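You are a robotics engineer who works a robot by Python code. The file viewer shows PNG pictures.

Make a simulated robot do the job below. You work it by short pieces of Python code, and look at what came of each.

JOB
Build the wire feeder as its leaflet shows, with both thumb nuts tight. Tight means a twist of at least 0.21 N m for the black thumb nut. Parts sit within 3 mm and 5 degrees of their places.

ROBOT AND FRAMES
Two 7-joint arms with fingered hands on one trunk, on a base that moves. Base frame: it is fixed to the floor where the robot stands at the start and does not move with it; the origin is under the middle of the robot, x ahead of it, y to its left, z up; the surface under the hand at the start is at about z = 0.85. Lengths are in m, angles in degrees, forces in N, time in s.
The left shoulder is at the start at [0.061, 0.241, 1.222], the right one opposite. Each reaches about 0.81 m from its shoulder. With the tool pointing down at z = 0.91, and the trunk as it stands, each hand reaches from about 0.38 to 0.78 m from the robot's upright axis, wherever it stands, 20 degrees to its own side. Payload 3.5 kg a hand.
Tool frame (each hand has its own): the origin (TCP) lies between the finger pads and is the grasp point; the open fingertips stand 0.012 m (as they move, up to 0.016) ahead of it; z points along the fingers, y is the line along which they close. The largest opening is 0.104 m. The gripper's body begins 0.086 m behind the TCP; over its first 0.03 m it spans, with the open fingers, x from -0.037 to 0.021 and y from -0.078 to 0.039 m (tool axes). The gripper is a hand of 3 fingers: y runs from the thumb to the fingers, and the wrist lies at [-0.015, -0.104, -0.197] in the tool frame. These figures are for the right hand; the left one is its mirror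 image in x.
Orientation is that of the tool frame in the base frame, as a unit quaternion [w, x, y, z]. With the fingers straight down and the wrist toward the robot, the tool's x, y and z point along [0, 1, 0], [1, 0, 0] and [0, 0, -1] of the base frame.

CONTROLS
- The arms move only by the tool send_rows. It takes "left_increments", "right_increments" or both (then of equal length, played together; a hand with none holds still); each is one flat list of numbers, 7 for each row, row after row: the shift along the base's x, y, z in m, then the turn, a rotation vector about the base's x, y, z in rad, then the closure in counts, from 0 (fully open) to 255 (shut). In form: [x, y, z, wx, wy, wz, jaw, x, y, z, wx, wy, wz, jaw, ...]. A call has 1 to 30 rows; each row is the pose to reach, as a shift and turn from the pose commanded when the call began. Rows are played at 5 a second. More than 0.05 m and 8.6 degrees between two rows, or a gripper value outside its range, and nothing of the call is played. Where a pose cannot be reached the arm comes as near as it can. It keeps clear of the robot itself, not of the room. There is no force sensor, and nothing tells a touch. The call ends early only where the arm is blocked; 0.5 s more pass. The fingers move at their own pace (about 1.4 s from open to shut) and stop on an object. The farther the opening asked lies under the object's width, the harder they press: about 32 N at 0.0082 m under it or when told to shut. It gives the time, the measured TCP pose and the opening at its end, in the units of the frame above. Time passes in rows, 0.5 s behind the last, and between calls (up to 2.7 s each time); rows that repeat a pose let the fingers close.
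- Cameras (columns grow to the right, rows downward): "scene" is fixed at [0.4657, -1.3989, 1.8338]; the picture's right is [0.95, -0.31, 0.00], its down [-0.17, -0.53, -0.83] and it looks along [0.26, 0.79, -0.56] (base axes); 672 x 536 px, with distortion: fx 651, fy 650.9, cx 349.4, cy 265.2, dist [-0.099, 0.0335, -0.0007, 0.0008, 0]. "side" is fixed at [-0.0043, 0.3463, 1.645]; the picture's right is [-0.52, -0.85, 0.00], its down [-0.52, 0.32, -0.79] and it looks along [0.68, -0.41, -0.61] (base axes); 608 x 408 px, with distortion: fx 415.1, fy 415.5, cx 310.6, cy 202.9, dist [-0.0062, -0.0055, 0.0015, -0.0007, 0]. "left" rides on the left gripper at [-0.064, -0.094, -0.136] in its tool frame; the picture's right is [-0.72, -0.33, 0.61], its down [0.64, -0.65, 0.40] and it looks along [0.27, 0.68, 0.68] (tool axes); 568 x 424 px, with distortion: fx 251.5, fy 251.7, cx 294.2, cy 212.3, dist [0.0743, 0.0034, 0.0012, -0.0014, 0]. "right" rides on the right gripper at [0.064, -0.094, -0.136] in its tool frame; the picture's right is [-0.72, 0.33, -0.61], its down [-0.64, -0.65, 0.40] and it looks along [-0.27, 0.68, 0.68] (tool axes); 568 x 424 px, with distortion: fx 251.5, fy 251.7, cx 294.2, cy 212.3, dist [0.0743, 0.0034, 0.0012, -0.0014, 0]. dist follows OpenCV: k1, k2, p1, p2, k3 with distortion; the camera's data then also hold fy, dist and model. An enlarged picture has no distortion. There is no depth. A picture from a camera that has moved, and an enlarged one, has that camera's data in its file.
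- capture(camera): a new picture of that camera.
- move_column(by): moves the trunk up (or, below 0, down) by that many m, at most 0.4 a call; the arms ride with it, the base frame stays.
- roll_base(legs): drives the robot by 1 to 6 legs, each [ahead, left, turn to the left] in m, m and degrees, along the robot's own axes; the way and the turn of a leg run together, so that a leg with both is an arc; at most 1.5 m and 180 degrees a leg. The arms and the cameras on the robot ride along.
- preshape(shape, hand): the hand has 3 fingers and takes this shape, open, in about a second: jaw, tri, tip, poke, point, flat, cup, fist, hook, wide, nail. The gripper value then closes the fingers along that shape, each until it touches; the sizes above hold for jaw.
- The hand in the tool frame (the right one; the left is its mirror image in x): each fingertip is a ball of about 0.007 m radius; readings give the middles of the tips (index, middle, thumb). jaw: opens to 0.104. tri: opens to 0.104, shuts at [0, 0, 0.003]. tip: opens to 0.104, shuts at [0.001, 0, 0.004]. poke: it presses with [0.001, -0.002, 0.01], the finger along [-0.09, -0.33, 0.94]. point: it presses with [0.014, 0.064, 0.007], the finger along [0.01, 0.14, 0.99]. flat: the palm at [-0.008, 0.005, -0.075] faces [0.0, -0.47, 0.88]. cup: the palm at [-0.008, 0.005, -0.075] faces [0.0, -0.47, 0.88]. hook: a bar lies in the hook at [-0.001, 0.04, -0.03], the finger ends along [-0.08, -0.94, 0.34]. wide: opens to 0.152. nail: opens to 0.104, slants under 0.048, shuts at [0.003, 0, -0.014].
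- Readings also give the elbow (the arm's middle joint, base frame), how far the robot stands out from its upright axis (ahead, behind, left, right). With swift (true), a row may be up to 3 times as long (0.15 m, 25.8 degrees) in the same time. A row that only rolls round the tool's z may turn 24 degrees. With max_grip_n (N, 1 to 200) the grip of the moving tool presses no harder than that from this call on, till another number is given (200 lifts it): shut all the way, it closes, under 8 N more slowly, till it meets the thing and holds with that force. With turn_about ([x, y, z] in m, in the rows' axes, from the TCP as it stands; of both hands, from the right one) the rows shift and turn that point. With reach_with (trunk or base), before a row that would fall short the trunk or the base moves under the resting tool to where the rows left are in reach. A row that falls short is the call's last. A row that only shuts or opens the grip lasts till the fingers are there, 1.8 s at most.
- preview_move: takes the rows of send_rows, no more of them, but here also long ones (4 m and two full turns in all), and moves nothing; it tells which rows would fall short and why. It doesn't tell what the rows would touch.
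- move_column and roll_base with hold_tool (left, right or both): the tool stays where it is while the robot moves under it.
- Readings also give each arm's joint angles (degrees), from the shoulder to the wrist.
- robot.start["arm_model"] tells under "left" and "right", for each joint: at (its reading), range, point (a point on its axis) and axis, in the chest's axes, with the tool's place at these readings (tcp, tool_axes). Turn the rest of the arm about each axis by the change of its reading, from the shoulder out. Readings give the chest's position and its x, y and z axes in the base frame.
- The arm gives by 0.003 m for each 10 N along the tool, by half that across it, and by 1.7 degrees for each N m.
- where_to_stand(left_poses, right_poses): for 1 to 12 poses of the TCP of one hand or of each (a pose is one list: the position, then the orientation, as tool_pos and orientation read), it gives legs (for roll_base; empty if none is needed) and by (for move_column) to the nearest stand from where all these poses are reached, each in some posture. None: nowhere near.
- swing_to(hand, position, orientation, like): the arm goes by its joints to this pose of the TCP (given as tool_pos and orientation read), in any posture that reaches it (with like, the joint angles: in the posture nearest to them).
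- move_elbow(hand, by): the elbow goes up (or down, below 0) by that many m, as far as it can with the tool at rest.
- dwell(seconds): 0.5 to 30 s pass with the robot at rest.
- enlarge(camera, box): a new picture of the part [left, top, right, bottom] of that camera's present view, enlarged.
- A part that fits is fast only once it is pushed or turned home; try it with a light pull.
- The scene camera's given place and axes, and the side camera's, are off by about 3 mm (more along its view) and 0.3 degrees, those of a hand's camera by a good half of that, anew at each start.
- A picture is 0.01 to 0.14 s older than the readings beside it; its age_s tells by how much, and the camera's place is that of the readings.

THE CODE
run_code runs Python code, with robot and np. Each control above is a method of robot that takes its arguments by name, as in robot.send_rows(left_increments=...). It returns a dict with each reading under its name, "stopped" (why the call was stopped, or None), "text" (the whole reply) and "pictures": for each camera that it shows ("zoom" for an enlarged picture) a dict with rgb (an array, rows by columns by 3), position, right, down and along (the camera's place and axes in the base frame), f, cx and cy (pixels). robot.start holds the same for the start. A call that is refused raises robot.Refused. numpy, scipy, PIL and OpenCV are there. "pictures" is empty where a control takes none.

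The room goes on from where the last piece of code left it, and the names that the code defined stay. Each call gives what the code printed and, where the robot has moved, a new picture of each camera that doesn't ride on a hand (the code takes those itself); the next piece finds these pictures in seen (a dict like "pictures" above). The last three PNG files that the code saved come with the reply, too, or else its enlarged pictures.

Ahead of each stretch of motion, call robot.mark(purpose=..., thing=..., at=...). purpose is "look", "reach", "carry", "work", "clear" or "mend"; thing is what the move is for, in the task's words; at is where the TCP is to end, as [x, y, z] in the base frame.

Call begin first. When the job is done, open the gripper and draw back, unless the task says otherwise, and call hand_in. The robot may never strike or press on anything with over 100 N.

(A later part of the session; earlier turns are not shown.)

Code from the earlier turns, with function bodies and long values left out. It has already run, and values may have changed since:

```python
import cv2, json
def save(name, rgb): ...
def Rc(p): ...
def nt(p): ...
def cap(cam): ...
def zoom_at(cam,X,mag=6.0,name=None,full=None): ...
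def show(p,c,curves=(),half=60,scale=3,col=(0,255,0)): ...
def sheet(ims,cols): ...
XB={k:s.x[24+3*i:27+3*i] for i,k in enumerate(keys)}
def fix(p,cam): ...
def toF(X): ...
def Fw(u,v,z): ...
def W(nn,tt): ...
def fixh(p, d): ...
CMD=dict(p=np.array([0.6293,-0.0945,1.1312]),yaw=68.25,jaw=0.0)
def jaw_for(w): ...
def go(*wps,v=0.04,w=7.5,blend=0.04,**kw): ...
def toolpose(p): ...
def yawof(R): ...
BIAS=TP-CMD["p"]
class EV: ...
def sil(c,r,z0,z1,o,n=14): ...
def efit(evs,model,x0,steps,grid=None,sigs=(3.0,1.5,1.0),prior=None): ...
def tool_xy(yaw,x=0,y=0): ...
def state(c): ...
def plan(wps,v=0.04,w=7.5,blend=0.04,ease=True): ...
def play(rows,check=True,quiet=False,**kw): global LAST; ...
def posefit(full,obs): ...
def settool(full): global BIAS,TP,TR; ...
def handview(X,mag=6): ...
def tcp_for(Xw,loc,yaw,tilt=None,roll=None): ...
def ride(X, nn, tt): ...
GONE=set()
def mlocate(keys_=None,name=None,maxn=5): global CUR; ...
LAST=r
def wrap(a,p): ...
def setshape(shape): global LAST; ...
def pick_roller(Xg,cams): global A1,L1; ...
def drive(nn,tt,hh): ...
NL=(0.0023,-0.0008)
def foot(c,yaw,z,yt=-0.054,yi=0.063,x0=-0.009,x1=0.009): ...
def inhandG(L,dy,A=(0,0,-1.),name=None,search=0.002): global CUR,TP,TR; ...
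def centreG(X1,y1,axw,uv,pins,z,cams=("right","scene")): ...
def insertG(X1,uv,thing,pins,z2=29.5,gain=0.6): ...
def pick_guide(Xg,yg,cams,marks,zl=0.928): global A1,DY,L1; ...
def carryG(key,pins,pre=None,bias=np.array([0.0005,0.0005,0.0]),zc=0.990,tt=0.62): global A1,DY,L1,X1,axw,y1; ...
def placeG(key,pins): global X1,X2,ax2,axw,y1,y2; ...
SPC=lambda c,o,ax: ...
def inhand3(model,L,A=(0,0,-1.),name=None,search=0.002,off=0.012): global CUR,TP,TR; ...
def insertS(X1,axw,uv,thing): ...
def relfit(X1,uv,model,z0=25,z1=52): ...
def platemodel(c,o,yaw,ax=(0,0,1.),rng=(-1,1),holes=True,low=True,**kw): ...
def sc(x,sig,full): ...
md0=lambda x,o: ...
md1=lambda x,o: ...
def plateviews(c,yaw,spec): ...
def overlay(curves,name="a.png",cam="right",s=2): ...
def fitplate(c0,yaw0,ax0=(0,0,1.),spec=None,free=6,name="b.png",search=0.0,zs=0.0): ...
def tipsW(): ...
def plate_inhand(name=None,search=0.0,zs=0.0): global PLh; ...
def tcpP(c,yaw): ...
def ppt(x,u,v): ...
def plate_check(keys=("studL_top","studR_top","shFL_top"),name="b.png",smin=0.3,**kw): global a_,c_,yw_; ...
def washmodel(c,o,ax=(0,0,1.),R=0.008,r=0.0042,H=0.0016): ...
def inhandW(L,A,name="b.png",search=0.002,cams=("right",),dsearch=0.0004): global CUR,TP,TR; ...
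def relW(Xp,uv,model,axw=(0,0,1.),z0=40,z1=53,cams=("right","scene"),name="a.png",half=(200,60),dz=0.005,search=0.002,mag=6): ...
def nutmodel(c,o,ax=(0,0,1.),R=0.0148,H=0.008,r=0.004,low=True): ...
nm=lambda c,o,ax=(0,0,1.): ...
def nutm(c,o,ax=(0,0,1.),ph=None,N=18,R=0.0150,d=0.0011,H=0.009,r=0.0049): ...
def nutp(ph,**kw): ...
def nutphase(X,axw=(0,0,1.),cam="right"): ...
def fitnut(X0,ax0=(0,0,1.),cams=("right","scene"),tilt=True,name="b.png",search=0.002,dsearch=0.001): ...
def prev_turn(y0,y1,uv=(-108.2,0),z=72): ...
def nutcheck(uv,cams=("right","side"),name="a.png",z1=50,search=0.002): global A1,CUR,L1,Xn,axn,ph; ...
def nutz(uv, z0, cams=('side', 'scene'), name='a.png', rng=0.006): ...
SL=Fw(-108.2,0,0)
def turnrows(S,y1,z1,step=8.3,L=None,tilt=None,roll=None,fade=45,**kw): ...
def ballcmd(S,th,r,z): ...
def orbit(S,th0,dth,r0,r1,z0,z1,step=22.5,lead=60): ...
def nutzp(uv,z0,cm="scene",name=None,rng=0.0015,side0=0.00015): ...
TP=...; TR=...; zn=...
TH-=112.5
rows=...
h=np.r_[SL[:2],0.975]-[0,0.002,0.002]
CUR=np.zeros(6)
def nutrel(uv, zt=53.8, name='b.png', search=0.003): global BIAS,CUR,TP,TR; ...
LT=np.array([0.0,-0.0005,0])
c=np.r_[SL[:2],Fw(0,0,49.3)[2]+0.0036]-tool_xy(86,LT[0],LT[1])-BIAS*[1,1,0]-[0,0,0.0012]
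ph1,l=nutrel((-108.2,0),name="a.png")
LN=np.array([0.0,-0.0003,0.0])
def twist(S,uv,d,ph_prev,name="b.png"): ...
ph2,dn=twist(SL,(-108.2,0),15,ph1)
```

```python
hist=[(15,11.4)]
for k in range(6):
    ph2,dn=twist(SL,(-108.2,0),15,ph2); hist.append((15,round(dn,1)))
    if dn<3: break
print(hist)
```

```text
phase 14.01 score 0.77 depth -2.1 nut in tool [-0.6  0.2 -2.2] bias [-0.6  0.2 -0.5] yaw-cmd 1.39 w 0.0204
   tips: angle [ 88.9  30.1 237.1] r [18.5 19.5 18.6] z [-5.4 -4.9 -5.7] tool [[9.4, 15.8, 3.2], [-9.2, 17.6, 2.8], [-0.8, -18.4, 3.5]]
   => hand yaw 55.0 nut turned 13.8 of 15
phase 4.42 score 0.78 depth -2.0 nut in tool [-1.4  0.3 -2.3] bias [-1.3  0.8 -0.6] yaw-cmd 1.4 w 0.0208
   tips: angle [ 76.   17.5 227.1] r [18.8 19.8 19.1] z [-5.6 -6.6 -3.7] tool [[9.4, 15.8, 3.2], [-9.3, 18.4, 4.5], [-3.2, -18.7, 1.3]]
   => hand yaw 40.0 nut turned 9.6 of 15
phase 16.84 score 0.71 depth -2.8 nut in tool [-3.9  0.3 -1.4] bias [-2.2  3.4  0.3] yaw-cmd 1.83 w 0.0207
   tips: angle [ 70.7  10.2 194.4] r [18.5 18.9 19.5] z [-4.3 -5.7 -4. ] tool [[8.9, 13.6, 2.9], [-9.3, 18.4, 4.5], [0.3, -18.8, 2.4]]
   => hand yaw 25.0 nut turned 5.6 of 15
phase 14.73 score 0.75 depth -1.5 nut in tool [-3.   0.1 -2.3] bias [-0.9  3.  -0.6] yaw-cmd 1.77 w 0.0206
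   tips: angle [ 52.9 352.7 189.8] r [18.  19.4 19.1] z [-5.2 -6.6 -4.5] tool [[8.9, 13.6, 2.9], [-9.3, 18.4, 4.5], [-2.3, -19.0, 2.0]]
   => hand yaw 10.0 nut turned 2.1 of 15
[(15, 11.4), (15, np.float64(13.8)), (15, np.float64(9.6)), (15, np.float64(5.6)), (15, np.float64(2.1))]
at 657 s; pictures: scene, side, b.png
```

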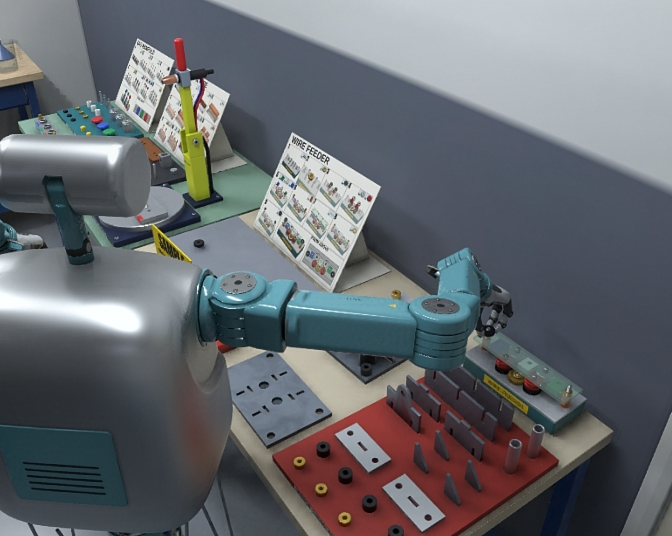

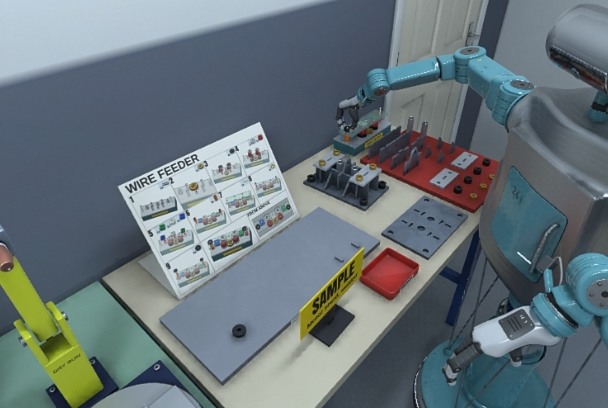

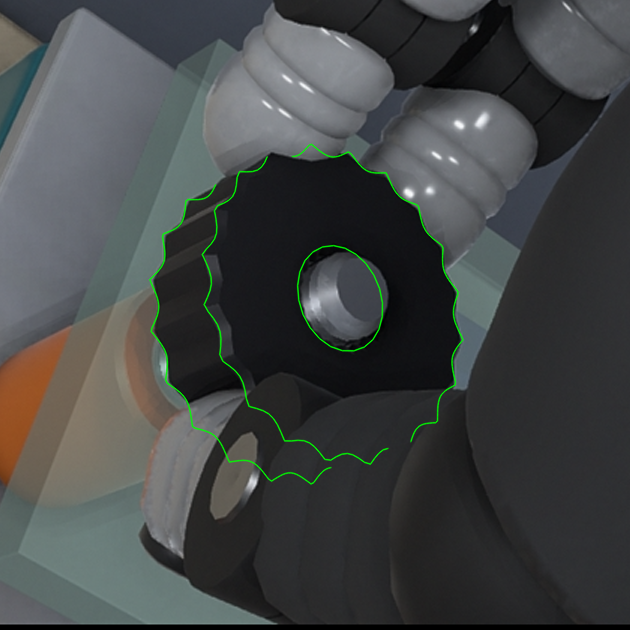

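```python
play([state(dict(CMD,jaw=255))]*2,check=False,max_grip_n=200,quiet=True)
ph2,l=nutrel((-108.2,0),name=None)
for k in range(3):
    ph2,dn=twist(SL,(-108.2,0),15,ph2); hist.append((15,round(dn,1)))
    if dn<2.0: break
print(hist)
```

```text
phase 14.57 score 0.73 depth -3.6 nut in tool [-3.8  1.1 -0.5] bias [-2.1  3.6  1.2] yaw-cmd 1.85 w 0.0193
   tips: angle [ 57.3 349.4 187.6] r [17.8 17.  20.1] z [-3.3 -3.9 -2.7] tool [[8.9, 13.6, 2.9], [-10.3, 16.8, 3.6], [-2.3, -19.0, 2.0]]
phase 7.32 score 0.56 depth -4.2 nut in tool [-6.3 -5.3 -0.6] bias [5.4 6.1 1.2] yaw-cmd 1.46 w 0.0152
   tips: angle [ 40.3 337.7  59.4] r [18.2 18.3 21.7] z [-1.5 -3.2  4.6] tool [[6.3, 7.8, 1.0], [-12.2, 12.0, 2.9], [13.0, 4.6, -5.1]]
   => hand yaw -5.0 nut turned 7.3 of 15
phase 7.15 score 0.64 depth -2.7 nut in tool [-4.6 -6.2 -0.6] bias [7.1 2.6 1.2] yaw-cmd 1.33 w 0.0074
   tips: angle [ 19.6 317.   31.1] r [19.6 16.7 21.5] z [-2.1 -3.6  4.6] tool [[7.5, 9.1, 1.7], [-11.5, 8.9, 3.2], [11.8, 7.7, -5.0]]
   => hand yaw -20.0 nut turned 0.2 of 15
[(15, 11.4), (15, np.float64(13.8)), (15, np.float64(9.6)), (15, np.float64(5.6)), (15, np.float64(2.1)), (15, np.float64(7.3)), (15, np.float64(0.2))]
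at 659 s; pictures: scene, side, b.png
```

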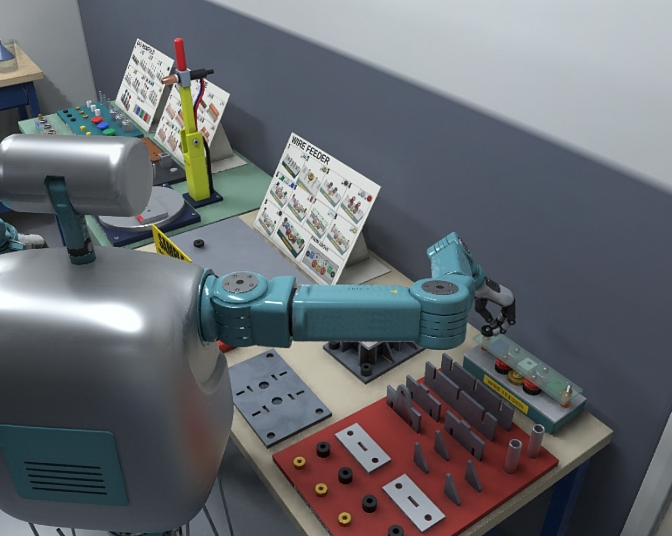

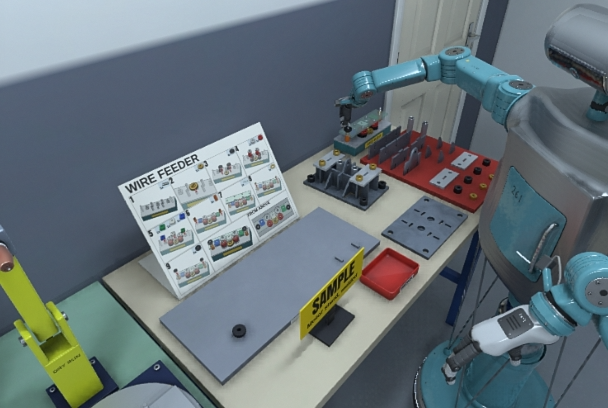

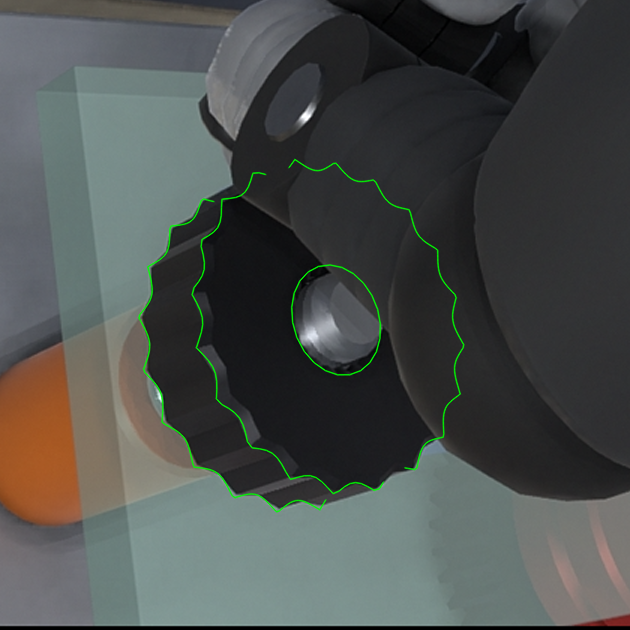

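```python
p0=CMD["p"].copy(); j=jaw_for(0.044)
robot.mark(purpose="clear",thing="black thumb nut",at=[float(p0[0]),float(p0[1]),float(p0[2]+0.035)])
play([state(dict(CMD,jaw=j,p=p0+[0.002,0,dz])) for dz in (0.003,0.010,0.020,0.030,0.035)],check=False)
ph3,l=nutrel((-108.2,0))
z2,ph_s,im=nutzp((-108.2,0),53.9,name="a.png")
nutz((-108.2,0),54,rng=0.002,name="c.png")
```

```text
t 661.0 rows 5 cmd [ 1.079  -0.4726  0.9814] -20.0 read-cmd [0.8 0.9 1.1] 1.2 w 0.0441 elbow [0.8382, -0.6899, 1.2112] q [97.9, 93.8, -97.8, 90.9, 52.4, -82.0, 89.3] 
    tips [[0.0094, 0.0294, 0.0036], [-0.0094, 0.0286, 0.0036], [0.0002, -0.0299, 0.0035]]
phase 7.78 score 0.94 depth -3.9 nut in tool [-1.3 -2.9 33.7] bias [1.  0.9 0.4] yaw-cmd 1.22 w 0.0441
   tips: angle [  0.1 327.4 157.3] r [34.1 32.4 27.1] z [30.1 30.3 30.2] tool [[9.4, 29.4, 3.6], [-9.4, 28.6, 3.6], [0.2, -29.9, 3.5]]
scene top z 53.45 phase 7.5 side -0.61 1.1
side washer [0.14 0.13] 1.17 nut side 0.34 top z 54.07 1.06
scene washer [-1.03 -0.51] 0.88 nut side -0.46 top z 53.47 1.14
at 661 s; pictures: scene, side, b.png, a.png, c.png
```

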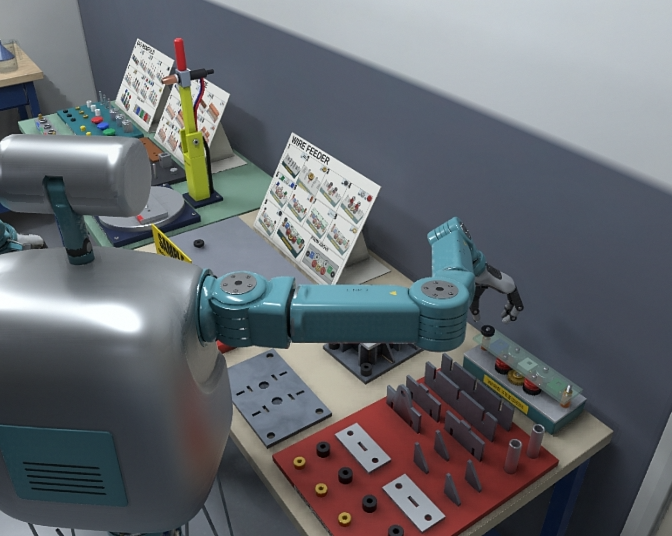

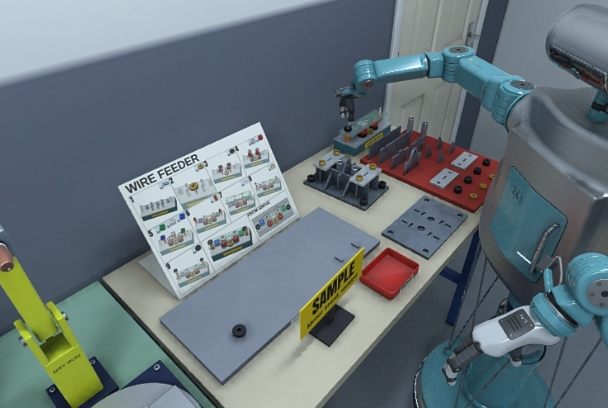

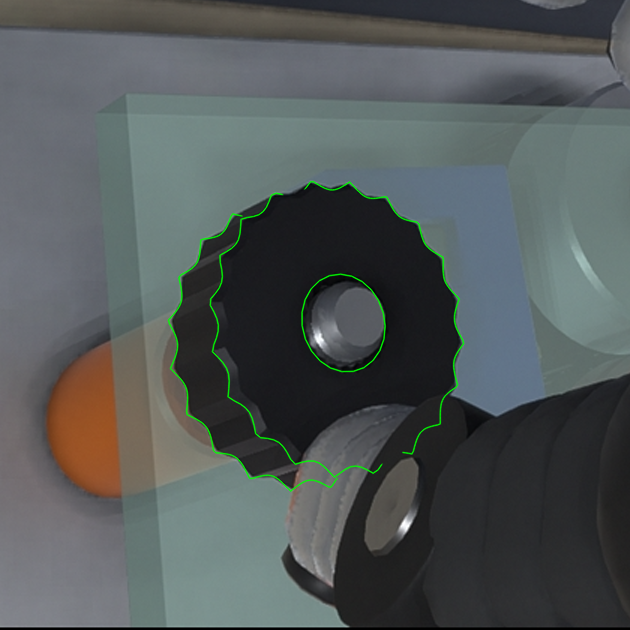

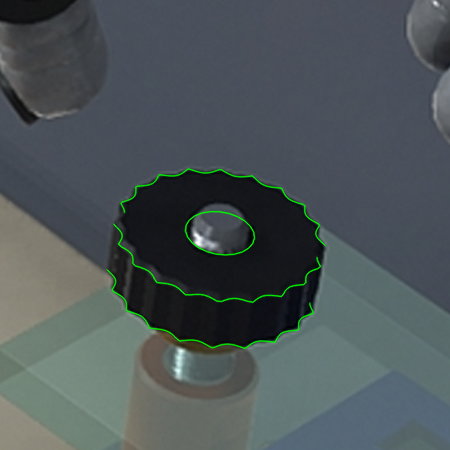

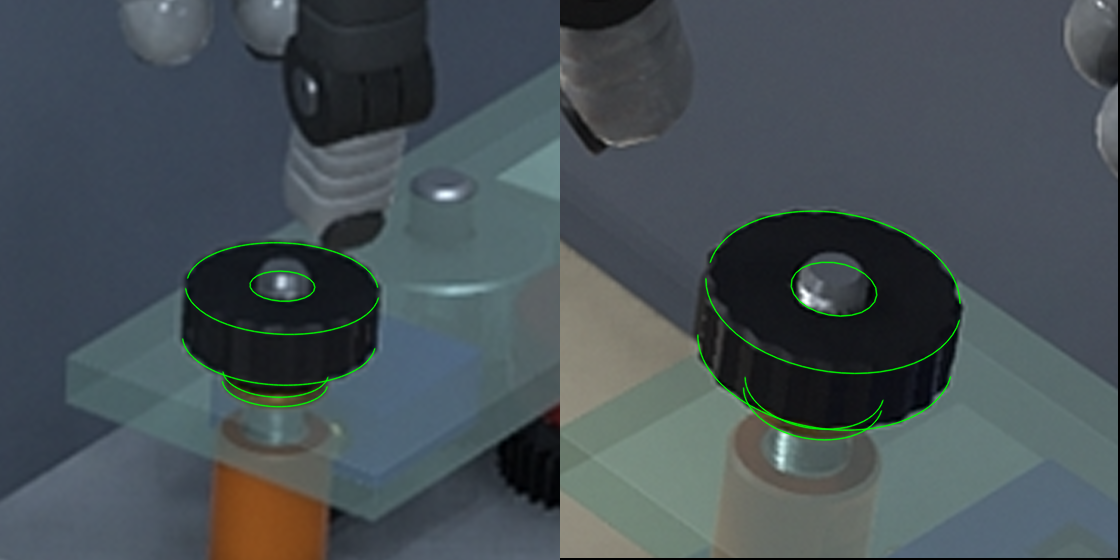

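```python
yawN=104; tt=0.40
h=np.r_[XB["nut2"][:2],0]-tool_xy(yawN,*NL); h[2]=0.94
robot.mark(purpose="reach",thing="black thumb nut",at=[float(h[0]),float(h[1]),0.862])
r0=ride(h,0.124,tt); print(nt(r0[:2])); p0=CMD["p"].copy()
wps=(dict(p=np.r_[W(0.86,0.74),0.996],v=0.025),dict(p=np.r_[W(0.70,0.43),0.996],yaw=50,jaw=jaw_for(0.08),v=0.045),dict(p=r0,yaw=yawN,tilt=-0.3,roll=0.0,jaw=jaw_for(0.095),v=0.04))
rows=plan(wps,blend=0.03,w=8.2); print(len(rows))
play(rows)
drive(0.124,tt,68.5)
setshape("nail")
mlocate(["nut2"])
save("a.png",cap("right")["rgb"])
```

```text
[0.578 0.196]
19
t 665.4 rows 19 cmd [ 0.6103 -0.0182  0.94  ] 104.0 read-cmd [-0.9  1.8  2.9] 1.18 w 0.0942 elbow [0.7562, -0.3668, 1.1976] q [93.8, 27.0, -101.2, 77.1, 76.6, -41.1, 21.3] 
    tips [[0.0094, 0.0539, 0.0036], [-0.009, 0.0546, 0.0041], [0.0002, -0.0552, 0.0028]]
t 667.4 base [ 0.2338 -0.3519 68.9   ] [0.12  0.405] stopped None None cmd [0.5367 0.1895 0.94  ] read-cmd [1.4 1.1 2.4] 0.62 w 0.0942 elbow [0.6864, -0.1612, 1.1994]
668.3 nail 0.0987 None [[0.0003, 0.0579, 0.0016], [-0.0089, -0.0038, -0.0449], [-0.0001, -0.0589, 0.0021]]
no landmarks []
tool [0.5377 0.1915 0.9416] bias [-0.4   0.88 -0.83] turn off [ 0.8  -0.22  0.76]
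at 668 s; pictures: scene, side, a.png
```

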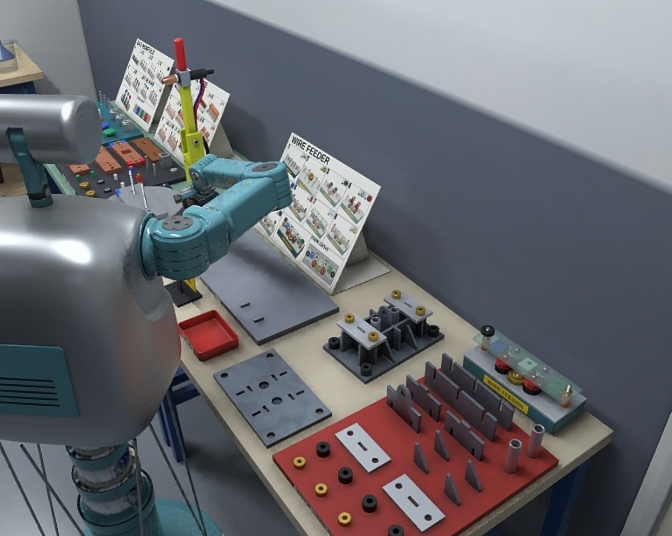

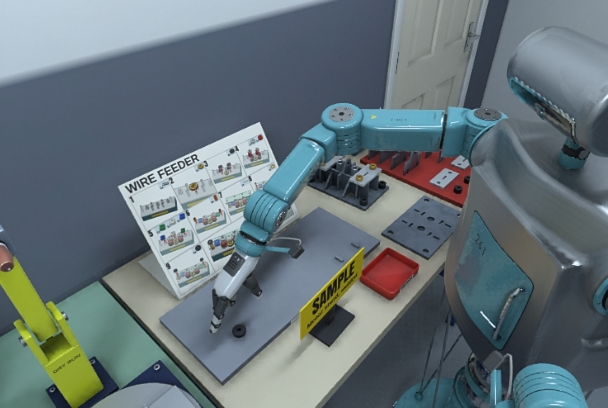

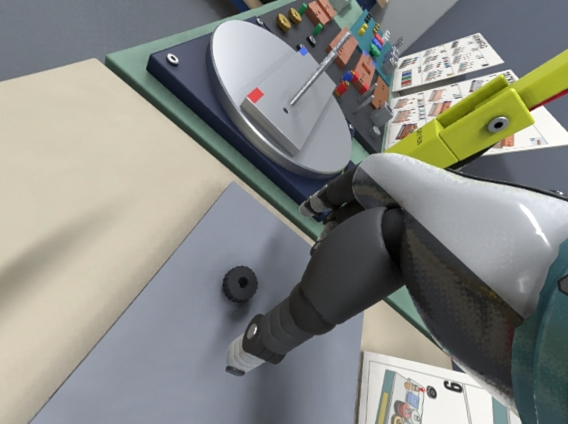

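```python
N2=XB["nut2"]-[0,0,0.0007]
def nutloc(X0,name="b.png",search=0.003):
    # tool pose from a nut whose place is known
    global CUR,TP,TR,BIAS
    CUR=np.zeros(6); full=cap("right")
    z=handview(X0-[0,0,0.003],5); e=EV(z)
    v=(X0-e.o)/np.linalg.norm(X0-e.o); a=np.cross(v,[0,0,1.]); a/=np.linalg.norm(a); b=np.cross(v,a)
    g=np.arange(-search,search+1e-6,0.0005)
    y,_=efit([e],lambda y,o:nutm(X0+y[0]*a+y[1]*b,o,R=0.0153),[0,0],[0.0003]*2,grid=[g,g],sigs=(4,2.5))
    g=np.arange(-0.001,0.0011,0.0005)
    md=lambda y,o:nutm(X0+y[0]*a+y[1]*b,o,ph=y[2],N=20,R=0.0153)
    y,s_=efit([e],md,[y[0],y[1],0],[0.0002,0.0002,1.0],grid=[g,g,np.arange(0,18,2)],sigs=(2,1.3,1.0))
    w_=X0+y[0]*a+y[1]*b-e.o
    CUR,rs=posefit(full,[(X0,Rc(z)@w_/np.linalg.norm(w_))]); TP,TR=toolpose(fixh(full,CUR)); BIAS=TP-CMD["p"]
    l=TR.T@(X0-TP); print("nut in tool",(l*1000).round(2),"score",round(s_,2),"bias",(BIAS*1000).round(1),"tips under top",((X0[2]-tipsW()[:,2])*1000).round(1))
    if name: save(name,show(z,X0-[0,0,0.003],md(y,e.o),210,1.5))
    return l
l=nutloc(N2,name=None)
T=np.r_[N2[:2],0]-tool_xy(CMD["yaw"]+0.8,0.0018,-0.0007); T[2]=0.880
c=T-BIAS*[1,1,0]
go(dict(p=[c[0],c[1],0.905],jaw=jaw_for(0.041),v=0.014),dict(p=c,v=0.012),blend=0.004)
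l=nutloc(N2)
```

```text
nut in tool [-0.49  0.27 60.75] score 0.71 bias [-0.   0.9 -0.8] tips under top [ -60.2 -105.6  -57.6]
t 670.8 rows 7 cmd [0.5402 0.1933 0.88  ] 104.2 read-cmd [ 0.7 -1.2 -1.3] 0.62 w 0.0416 elbow [0.6734, -0.1553, 1.1643] q [86.5, 24.5, -101.6, 70.8, 73.3, -35.4, 19.5] 
    tips [[0.0012, 0.0285, -0.0136], [-0.0096, -0.0037, -0.0472], [0.0005, -0.0278, -0.0148]]
nut in tool [ 2.1   0.49 -2.02] score 0.66 bias [ 0.6 -0.2 -1.1] tips under top [-12.1 -45.2 -12.3]
at 671 s; pictures: scene, side, b.png
```

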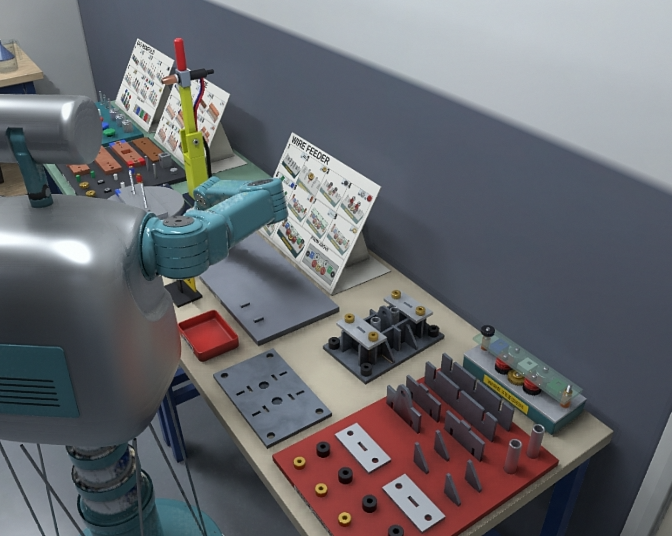

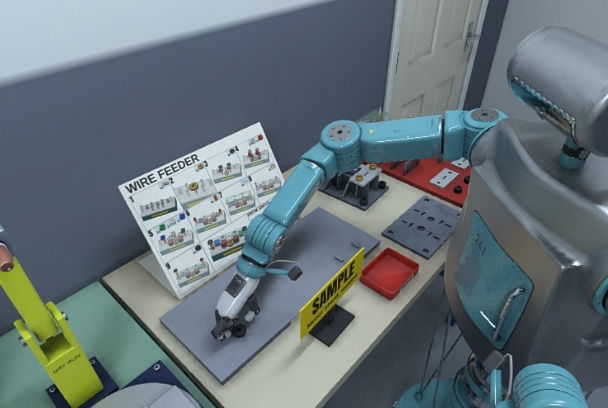

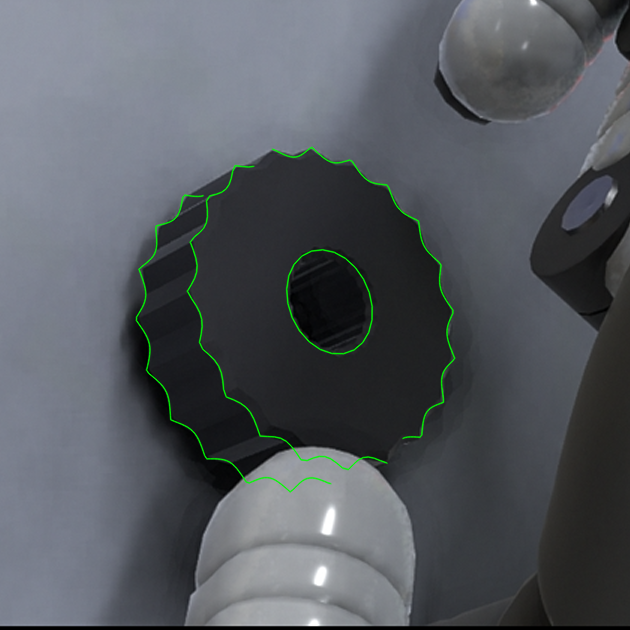

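```python
dp=tool_xy(CMD["yaw"],l[0]-0.0018,l[1]+0.0005); dp[2]=-0.017
p0=CMD["p"].copy()
play([state(dict(CMD,p=p0+dp*[1,1,s])) for s in (0.3,0.7,1.0)],check=False,quiet=True)
l=nutloc(N2,name=None)
und=np.mean((N2[2]-tipsW()[[0,2],2]))
dp=tool_xy(CMD["yaw"],l[0]-0.0018,l[1]+0.0007); dp[2]=und-0.0048; print(dp*1000)
assert np.linalg.norm(dp)<0.004
play([state(dict(CMD,p=CMD["p"]+dp,jaw=255))]*10,check=False,max_grip_n=10)
assert 0.020<LAST["right_width"]<0.026
robot.mark(purpose="carry",thing="black thumb nut",at=[float(x) for x in Fw(108.2,0,42)])
go(dict(p=CMD["p"]+[0,0,0.025],v=0.008))
CUR=np.zeros(6); settool(cap("right"))
def nutp(ph,**kw): return lambda c,o,ax=(0,0,1.): nutm(c,o,ax,ph=ph,N=20,R=0.0152,**kw)
Xn,axn,ph=fitnut(TP+TR@np.array([0.0015,-0.001,-0.019]),cams=("right",),dsearch=0.0004)
L1=TR.T@(Xn-TP); A1=TR.T@axn
```

```text
nut in tool [  1.77  -0.11 -17.84] score 0.59 bias [ 0.7 -0.2  0.1] tips under top [  3.7 -29.4   3.5]
[-0.119   0.5759 -1.1739]
t 673.9 rows 10 cmd [0.5396 0.1947 0.8618] 104.2 read-cmd [ 0.7  0.1 -0.2] 0.62 w 0.0231 elbow [0.672, -0.1544, 1.154] q [84.4, 23.3, -101.6, 68.3, 72.8, -33.9, 18.6] 
    tips [[0.0018, 0.0179, -0.0142], [-0.0084, -0.0036, -0.0555], [0.0028, -0.021, -0.0144]]
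t 675.2 rows 5 cmd [0.5396 0.1947 0.8868] 104.2 read-cmd [ 2.1 -1.7 -0.8] 0.62 w 0.0231 elbow [0.6749, -0.155, 1.1657] q [87.7, 24.6, -102.3, 71.4, 74.1, -35.7, 19.9] 
    tips [[0.0018, 0.0179, -0.0142], [-0.0094, -0.0035, -0.0589], [0.0028, -0.021, -0.0144]]
tool [0.5395 0.194  0.8856] bias [-0.11 -0.76 -1.25] turn off [ 0.8  -0.39  0.73]
part [0.5371 0.1922 0.9063] F [-910.03 -299.98   11.95] lean [0. 0.] score [0.68] in tool [  2.54  -0.79 -20.72]
part [0.5376 0.1925 0.9057] F [-910.16 -299.4    11.38] lean [0.62 0.29] score [0.82] in tool [  1.98  -0.63 -20.14]
   phase 13.9 0.86 tips under top [  5.6 -38.9   6.1] w 0.0231
at 675 s; pictures: scene, side, b.png
```

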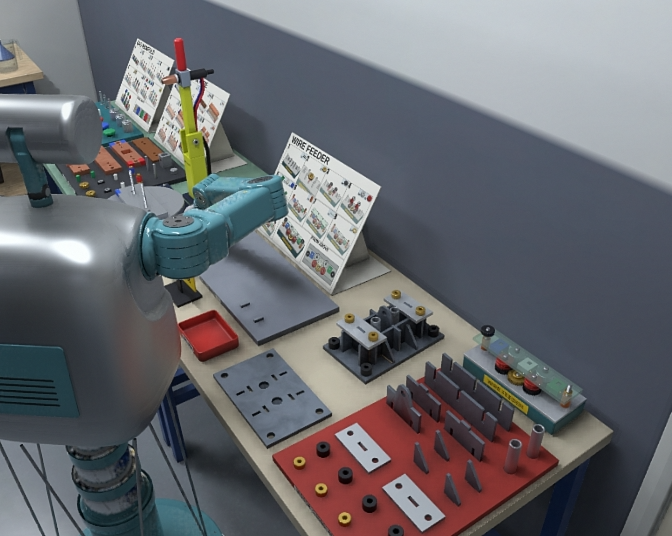

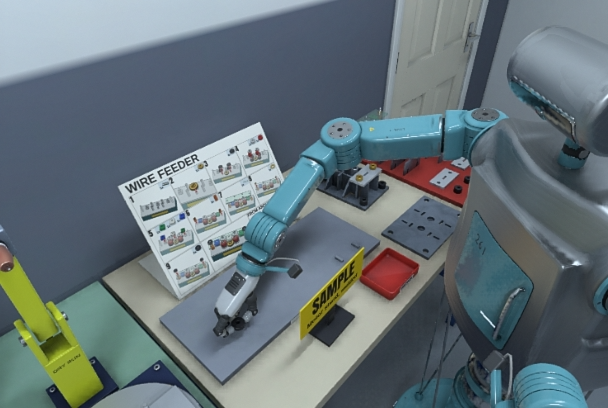

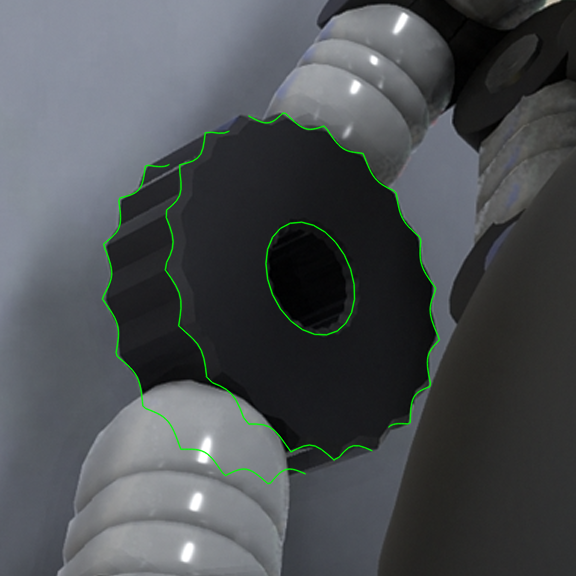

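```python
GONE.add("nut2") if isinstance(GONE,set) else GONE.append("nut2")
S0=Fw(108.2,0,0); A=[];B=[]
for cm,ref in(("scene",0.00002),("side",-0.0005)):
    z=fix(zoom_at(cm,Fw(108.2,0,45)),cm); e=EV(z); v=S0-e.o; a=np.cross(v,[0,0,1.]); a/=np.linalg.norm(a)
    xs,s1=efit([e],lambda x,o: sil(S0+a*x[0],0.004,0.041,0.053,o,n=30)[0],[0],[0.0003],grid=[np.arange(-0.003,0.0031,0.0002)],sigs=(1.3,1.0))
    print(cm,xs*1000,s1); A.append(a[:2]); B.append(xs[0]-ref)
d=np.linalg.solve(np.array(A),np.array(B)); SR=S0+np.r_[d,0]; uvR=tuple(toF(SR)[:2]); print("right stud",uvR)
go(dict(p=np.r_[W(0.625,0.02),0.905],yaw=90,v=0.025))
w0=LAST["right_width"]
drive(0.124,0.67,68.5)
CUR=np.zeros(6); settool(cap("right"))
Xn,axn,ph=fitnut(TP+TR@L1,TR@A1,cams=("right",),dsearch=0.0004,name=None)
assert np.linalg.norm(TR.T@(Xn-TP)-L1)<0.002
for y0 in (45,55,65,75): prev_turn(y0,-55,uv=uvR,z=60)
```

```text
scene [-0.1431] 1.1294395840232627
side [2.7438] 0.9378797074372888
right stud (np.float64(109.58814151951559), np.float64(-2.943224483175654))
t 676.6 rows 5 cmd [0.6034 0.1642 0.905 ] 90.0 read-cmd [ 2.5  1.  -1.9] 1.04 w 0.0229 elbow [0.7142, -0.1915, 1.1835] q [90.7, 35.0, -103.5, 82.1, 62.2, -40.2, 40.3] 
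    tips [[0.0018, 0.0179, -0.0142], [-0.0094, -0.0035, -0.0589], [0.0021, -0.0204, -0.0147]]
t 678.8 base [ 0.3126 -0.6045 68.8   ] [0.122 0.67 ] stopped None None cmd [ 0.6832 -0.0895  0.905 ] read-cmd [ 0.6  7.  -1.5] 1.36 w 0.0229 elbow [0.7941, -0.4372, 1.1844]
tool [ 0.6821 -0.0823  0.9036] bias [-1.67  0.22  0.13] turn off [ 0.85 -0.45  1.3 ]
part [ 0.6795 -0.0846  0.9254] F [-602.28 -253.08   31.1 ] lean [ 0.79 -0.03] score [0.71] in tool [  2.47  -1.87 -21.83]
part [ 0.6802 -0.0838  0.9242] F [-602.84 -252.14   29.94] lean [ 0.77 -0.02] score [0.82] in tool [  1.75  -1.08 -20.66]
   phase 2.0 0.88 tips under top [  6.1 -38.4   6.3] w 0.0229
45 -55 every row is in reach
55 -55 every row is in reach
65 -55 every row is in reach
75 -55 right hand would fall short: row 2, 3, 4 (row 2: joint 5 at its end (1 is at the shoulder); short by 0.013 m and 0.0 degrees; another posture of the arm reaches the last pose; with reach_with the robot looks for a place from which the rows are in reach)
at 679 s; pictures: scene, side, 2971_zoom.png, 2973_zoom.png, 2975_zoom.png
```

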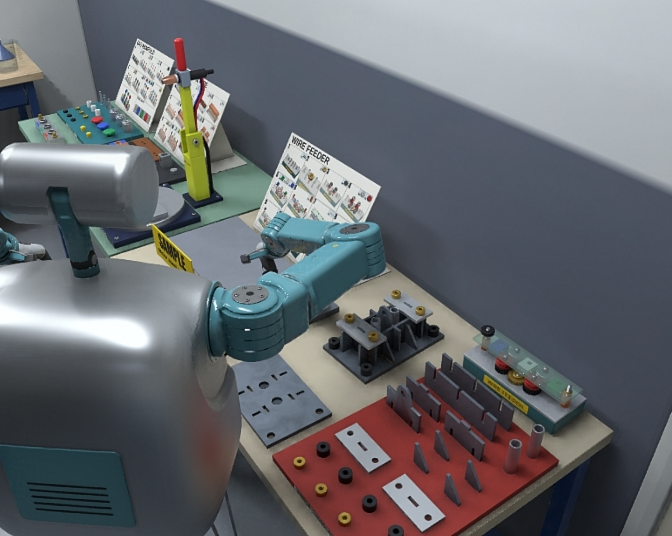

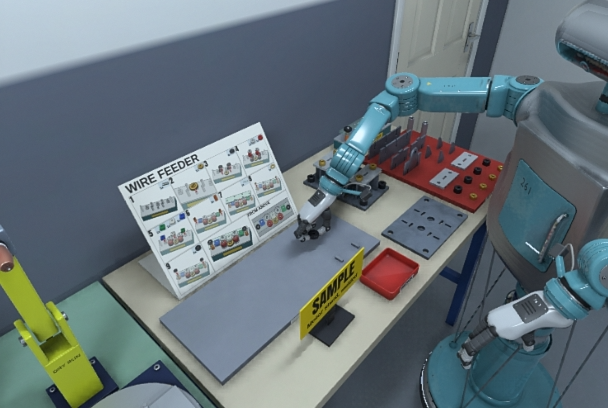

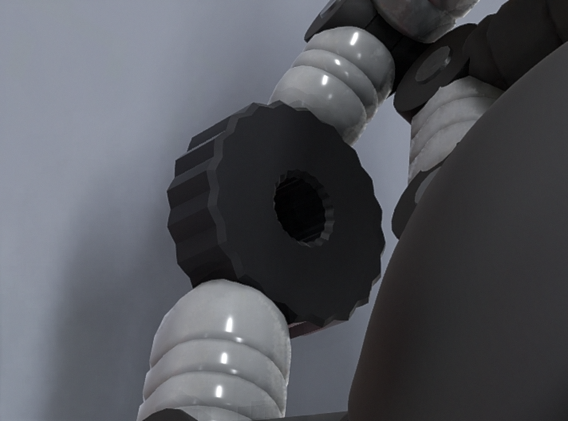

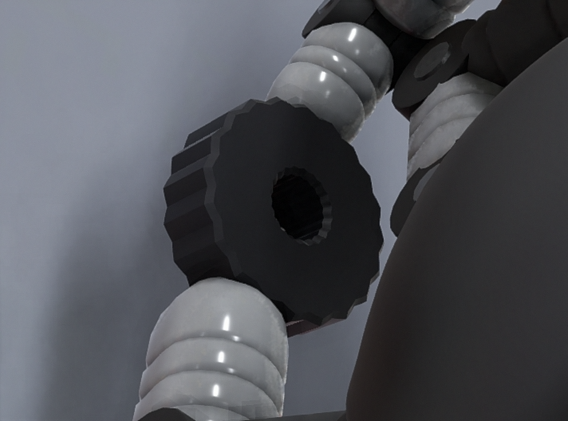

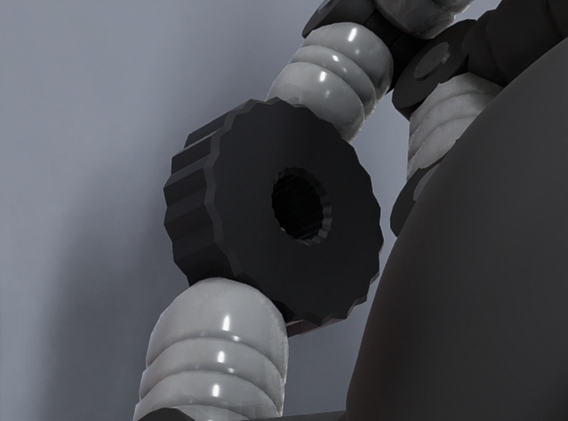

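```python
ims=[]
for cm in("scene","side"):
    z=fix(zoom_at(cm,Fw(108.2,0,45)),cm); e=EV(z); v=S0-e.o; a=np.cross(v,[0,0,1.]); a/=np.linalg.norm(a)
    g=np.arange(-0.003,0.0031,0.0003)
    md=lambda x,o: washmodel(Fw(108.2,0,39.4)+a*x[0]+[0,0,x[1]],o)[::2]
    xw,s1=efit([e],md,[0,0],[0.0002]*2,grid=[g,g[6:15]],sigs=(1.2,1.0)); print(cm,xw*1000,s1)
    ims.append(show(z,Fw(108.2,0,45),md(xw,e.o)+list(sil(S0,0.004,0.041,0.055,e.o,n=30)[0]),50 if cm=="side" else 80,6 if cm=="side" else 3.75))
save("a.png",sheet(ims,2))
```

```text
scene [-0.443  -0.2638] 0.8307582966256896
side [2.6835 2.0398] 0.3558102148387352
at 679 s; pictures: a.png
```

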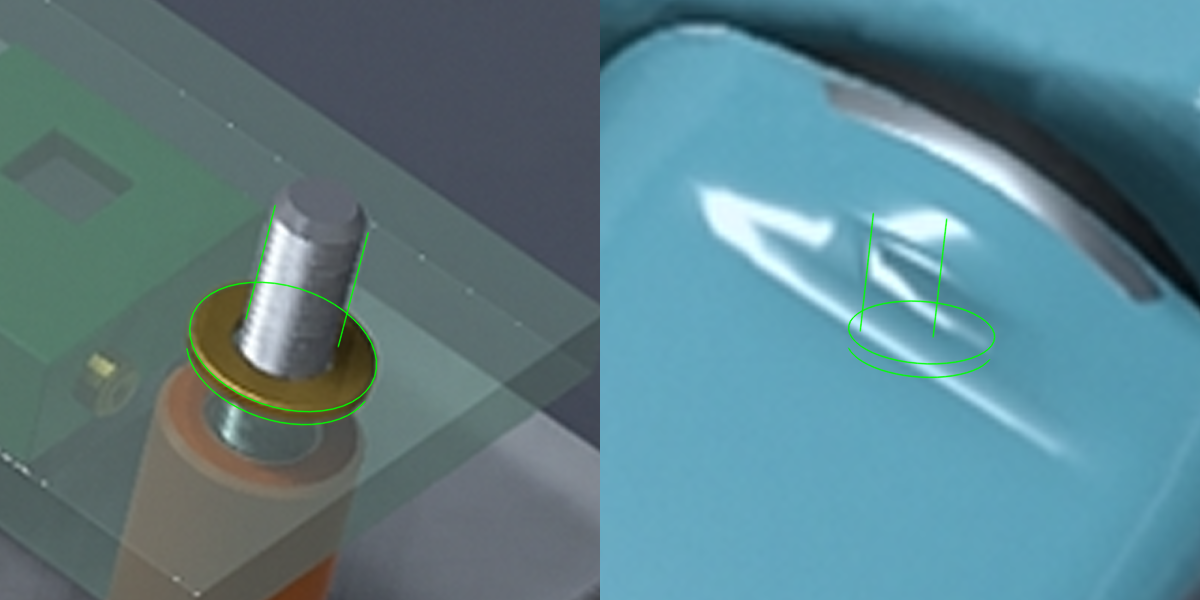

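```python
uvR=(108.1,0.0); SR=Fw(*uvR,0); y0=58; zc=0.976
L1=TR.T@(Xn-TP); A1=TR.T@axn
h=tcp_for(Fw(*uvR,77.5),L1,y0+1.2,CMD["tilt"]-0.7,0)-np.array([0,0.001,0.001])
wps=(dict(p=np.r_[W(0.68,0.38),zc],yaw=80,v=0.026),dict(p=np.r_[W(0.79,0.68),zc],yaw=66,v=0.036),dict(p=[h[0],h[1],zc],yaw=y0,v=0.036),dict(p=h,v=0.012))
rows=plan(wps,blend=0.03); print(len(rows),h)
play(rows)
Xr=nutcheck(uvR,cams=("right","scene","side"),z1=52)
```

```text
27 [ 1.1478 -0.6782  0.9502]
t 685.0 rows 27 cmd [ 1.1478 -0.6782  0.9502] 58.0 read-cmd [-0.5  1.9 -1.1] 1.52 w 0.0228 elbow [0.8235, -0.7736, 1.1855] q [119.5, 103.5, -119.7, 38.4, 127.1, -61.3, -66.2] 
    tips [[0.0018, 0.0179, -0.0142], [-0.0094, -0.0035, -0.0589], [0.0021, -0.0204, -0.0147]]
tool [ 1.1461 -0.6756  0.9493] bias [-1.71  2.6  -0.9 ] turn off [ 0.27 -0.9   1.56]
part [ 1.143  -0.6761  0.9708] F [105.98  -1.98  76.48] lean [ 0.57 -0.21] score [0.69] in tool [  2.13  -1.68 -21.57]
part [ 1.144  -0.6757  0.9696] F [105.92  -0.92  75.33] lean [0.46 0.05] score [0.81] in tool [  1.49  -0.85 -20.4 ]
   phase 6.7 0.85 tips under top [  5.8 -38.6   6.1] w 0.0228
right stud -1.72 0.67 part [-0.05 -0.01] 0.88
scene stud 0.05 0.55 part [ 1.27 -2.02] 0.51
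side stud 2.92 0.6 part [0.69 0.04] 0.73
part rel. stud F [106.58   1.75  75.33] z by cams [75.3 73.3 75.4]
at 685 s; pictures: scene, side, a.png
```

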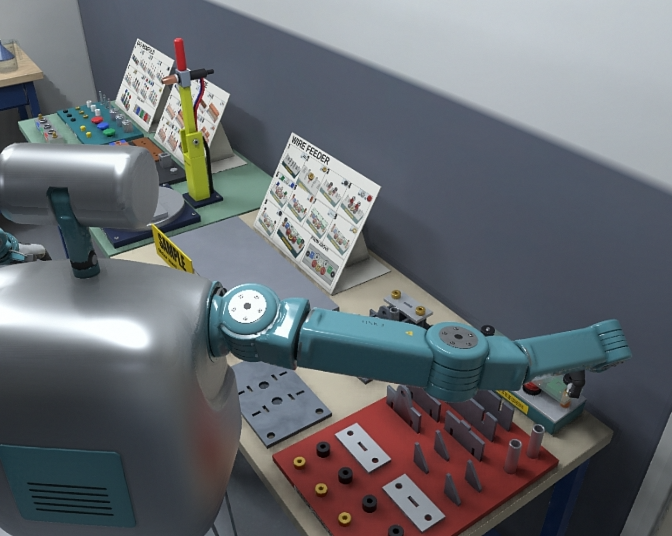

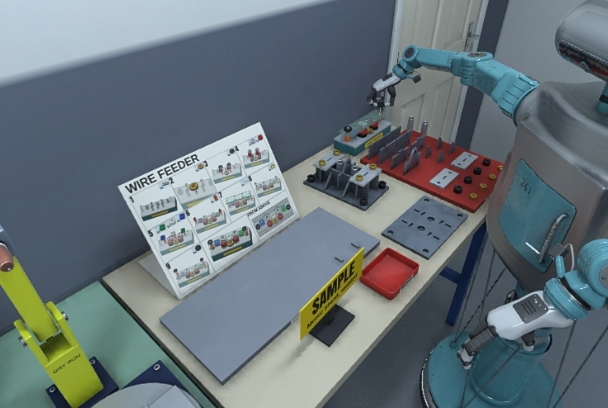

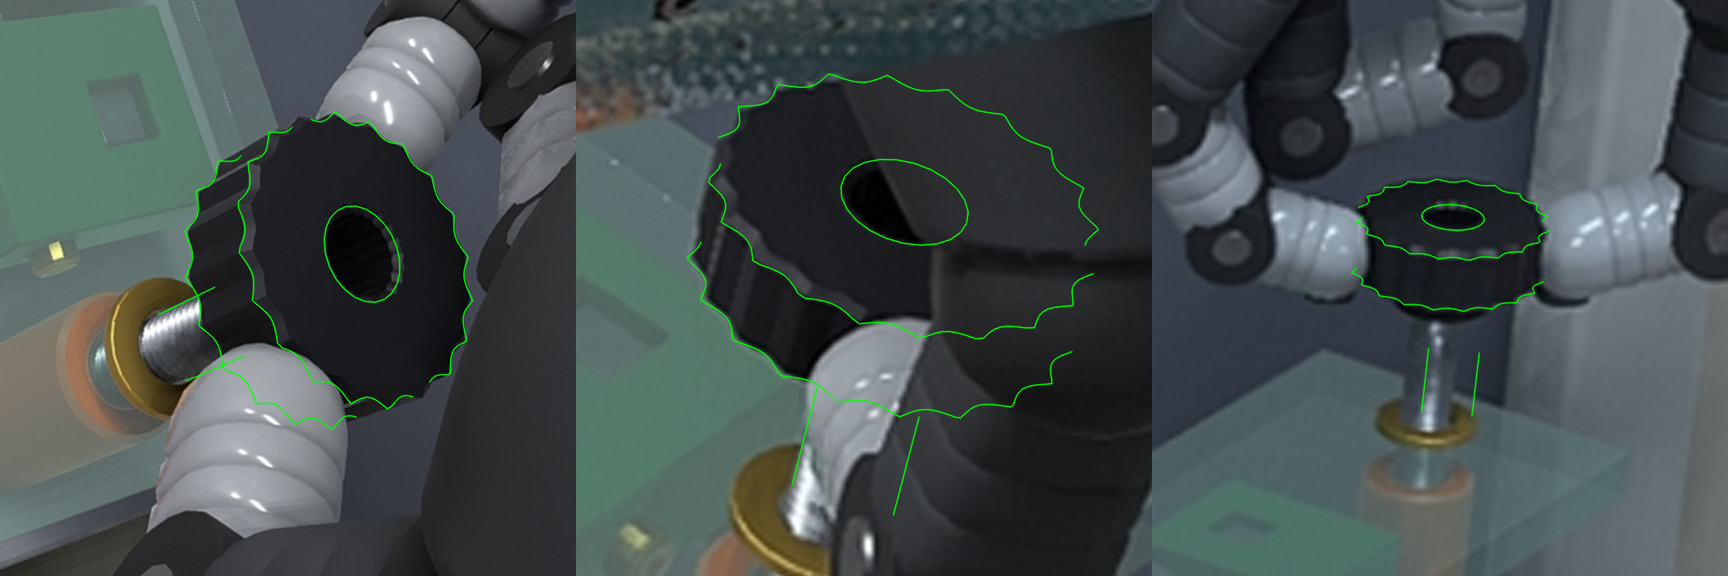

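```python
def relN(Xp,uv,model,axw,cams=("right","side"),name="a.png"):
    S0=Fw(*uv,0); A=[];B=[];ims=[];zs=[]
    for cm in cams:
        C=Xp-[0,0,0.014]; z=handview(C,4.5) if cm=="right" else fix(zoom_at(cm,C),cm); e=EV(z)
        v=Xp-e.o; a=np.cross(v,[0,0,1.]); a/=np.linalg.norm(a); az=np.degrees(np.arctan2(-v[1],-v[0]))
        def mw(x,o):
            c=Fw(*uv,39.4)+a*x[0]+[0,0,x[1]]; th=np.radians(az+np.linspace(-80,80,30))
            return [c+np.c_[0.008*np.cos(th),0.008*np.sin(th),np.full(30,dz)] for dz in(0,-0.0016)]
        g=np.arange(-0.003,0.0031,0.0003); sg=(2,1.2) if cm=="right" else (1.2,1.0)
        xw,s1=efit([e],mw,[0,0],[0.0002]*2,grid=[g,g],sigs=sg)
        mp=lambda x,o: model(Xp+a*x[0]+[0,0,x[1]],o,axw)
        xp,s2=efit([e],mp,[0,0],[0.0003]*2,grid=[g,g],sigs=sg)
        A.append(a[:2]); B.append((Xp-S0)@a+xp[0]-xw[0]); zs.append(toF(Xp)[2]+(xp[1]-xw[1])*1000)
        print(cm,"washer",(xw*1000).round(2),round(s1,2),"part",(xp*1000).round(2),round(s2,2))
        hf=200 if cm=="right" else 70
        ims.append(show(z,C,list(mw(xw,e.o))+list(mp(xp,e.o)),hf,288/hf))
    d=np.linalg.lstsq(np.array(A),np.array(B),rcond=None)[0]
    X=np.r_[S0[:2]+d,Fw(0,0,zs[-1])[2]]; print("part rel. washer F",toF(X).round(2),"z by cams",np.round(zs,1))
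    if name: save(name,sheet(ims,len(ims)))
    return X
Xr=relN(Xn,uvR,nutp(ph),axn)
```

```text
right washer [-1.76  1.92] 0.81 part [-0.06 -0.02] 0.89
side washer [-0.24 -0.09] 0.75 part [0.68 0.01] 0.75
part rel. washer F [107.65  -0.99  75.44] z by cams [73.4 75.4]
at 685 s; pictures: a.png
```

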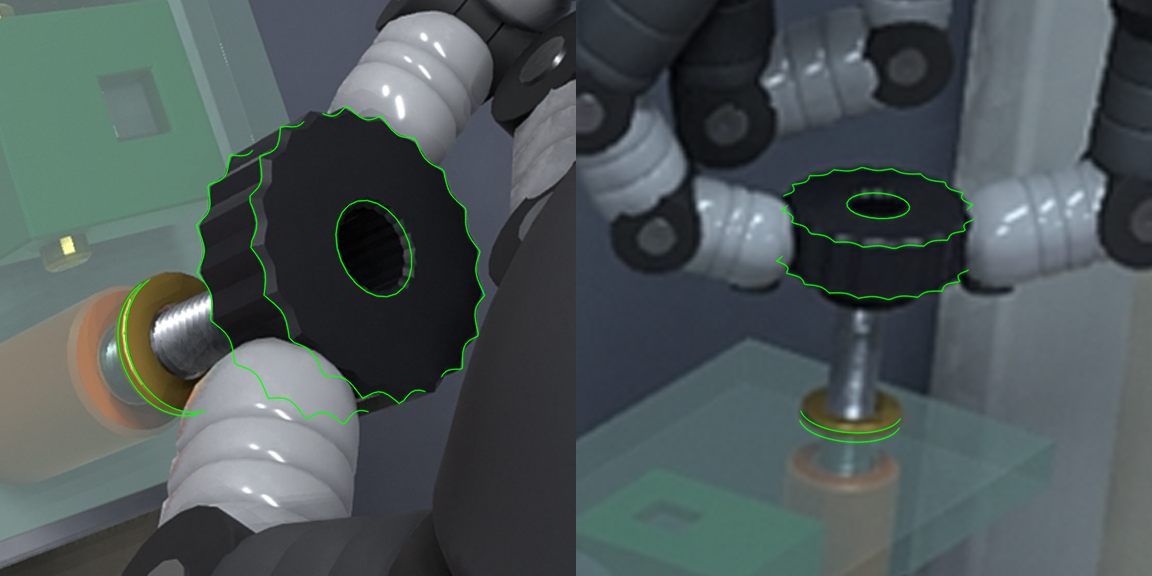

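```python
p0=CMD["p"].copy(); e=(SR-Xr)*[1,1,0]
play([state(dict(CMD,p=p0+e+[0,0,-dz])) for dz in (0.001,0.003,0.0055,0.008)])
CUR=np.zeros(6); settool(cap("right"))
Xn,axn,ph=fitnut(TP+TR@L1,TR@A1,cams=("right",),dsearch=0.0004,name="b.png")
zn=nutz(uvR,67,cams=("side",))[0]
```

```text
t 686.2 rows 4 cmd [ 1.1489 -0.6783  0.9422] 58.0 read-cmd [ 0.4  1.5 -2.4] 1.52 w 0.0228 elbow [0.8287, -0.7625, 1.1851] q [122.7, 102.2, -125.9, 35.7, 130.7, -60.7, -68.6] 
    tips [[0.0018, 0.0179, -0.0142], [-0.0094, -0.0035, -0.0589], [0.0021, -0.0204, -0.0147]]
tool [ 1.1483 -0.6764  0.9399] bias [-0.61  1.89 -2.25] turn off [ 0.23 -0.99  1.6 ]
part [ 1.1468 -0.6758  0.9594] F [106.88   1.73  65.09] lean [0.37 0.08] score [0.65] in tool [  1.32   0.11 -19.5 ]
part [ 1.1462 -0.6766  0.9602] F [107.46   0.9   65.93] lean [ 2.08 -0.54] score [0.78] in tool [  1.42  -0.88 -20.36]
   phase 6.0 0.79 tips under top [  5.6 -38.9   6.2] w 0.0228
side washer [-0.52  0.59] 0.85 nut side -1.41 top z 66.51 0.83
at 686 s; pictures: scene, side, b.png, a.png
```

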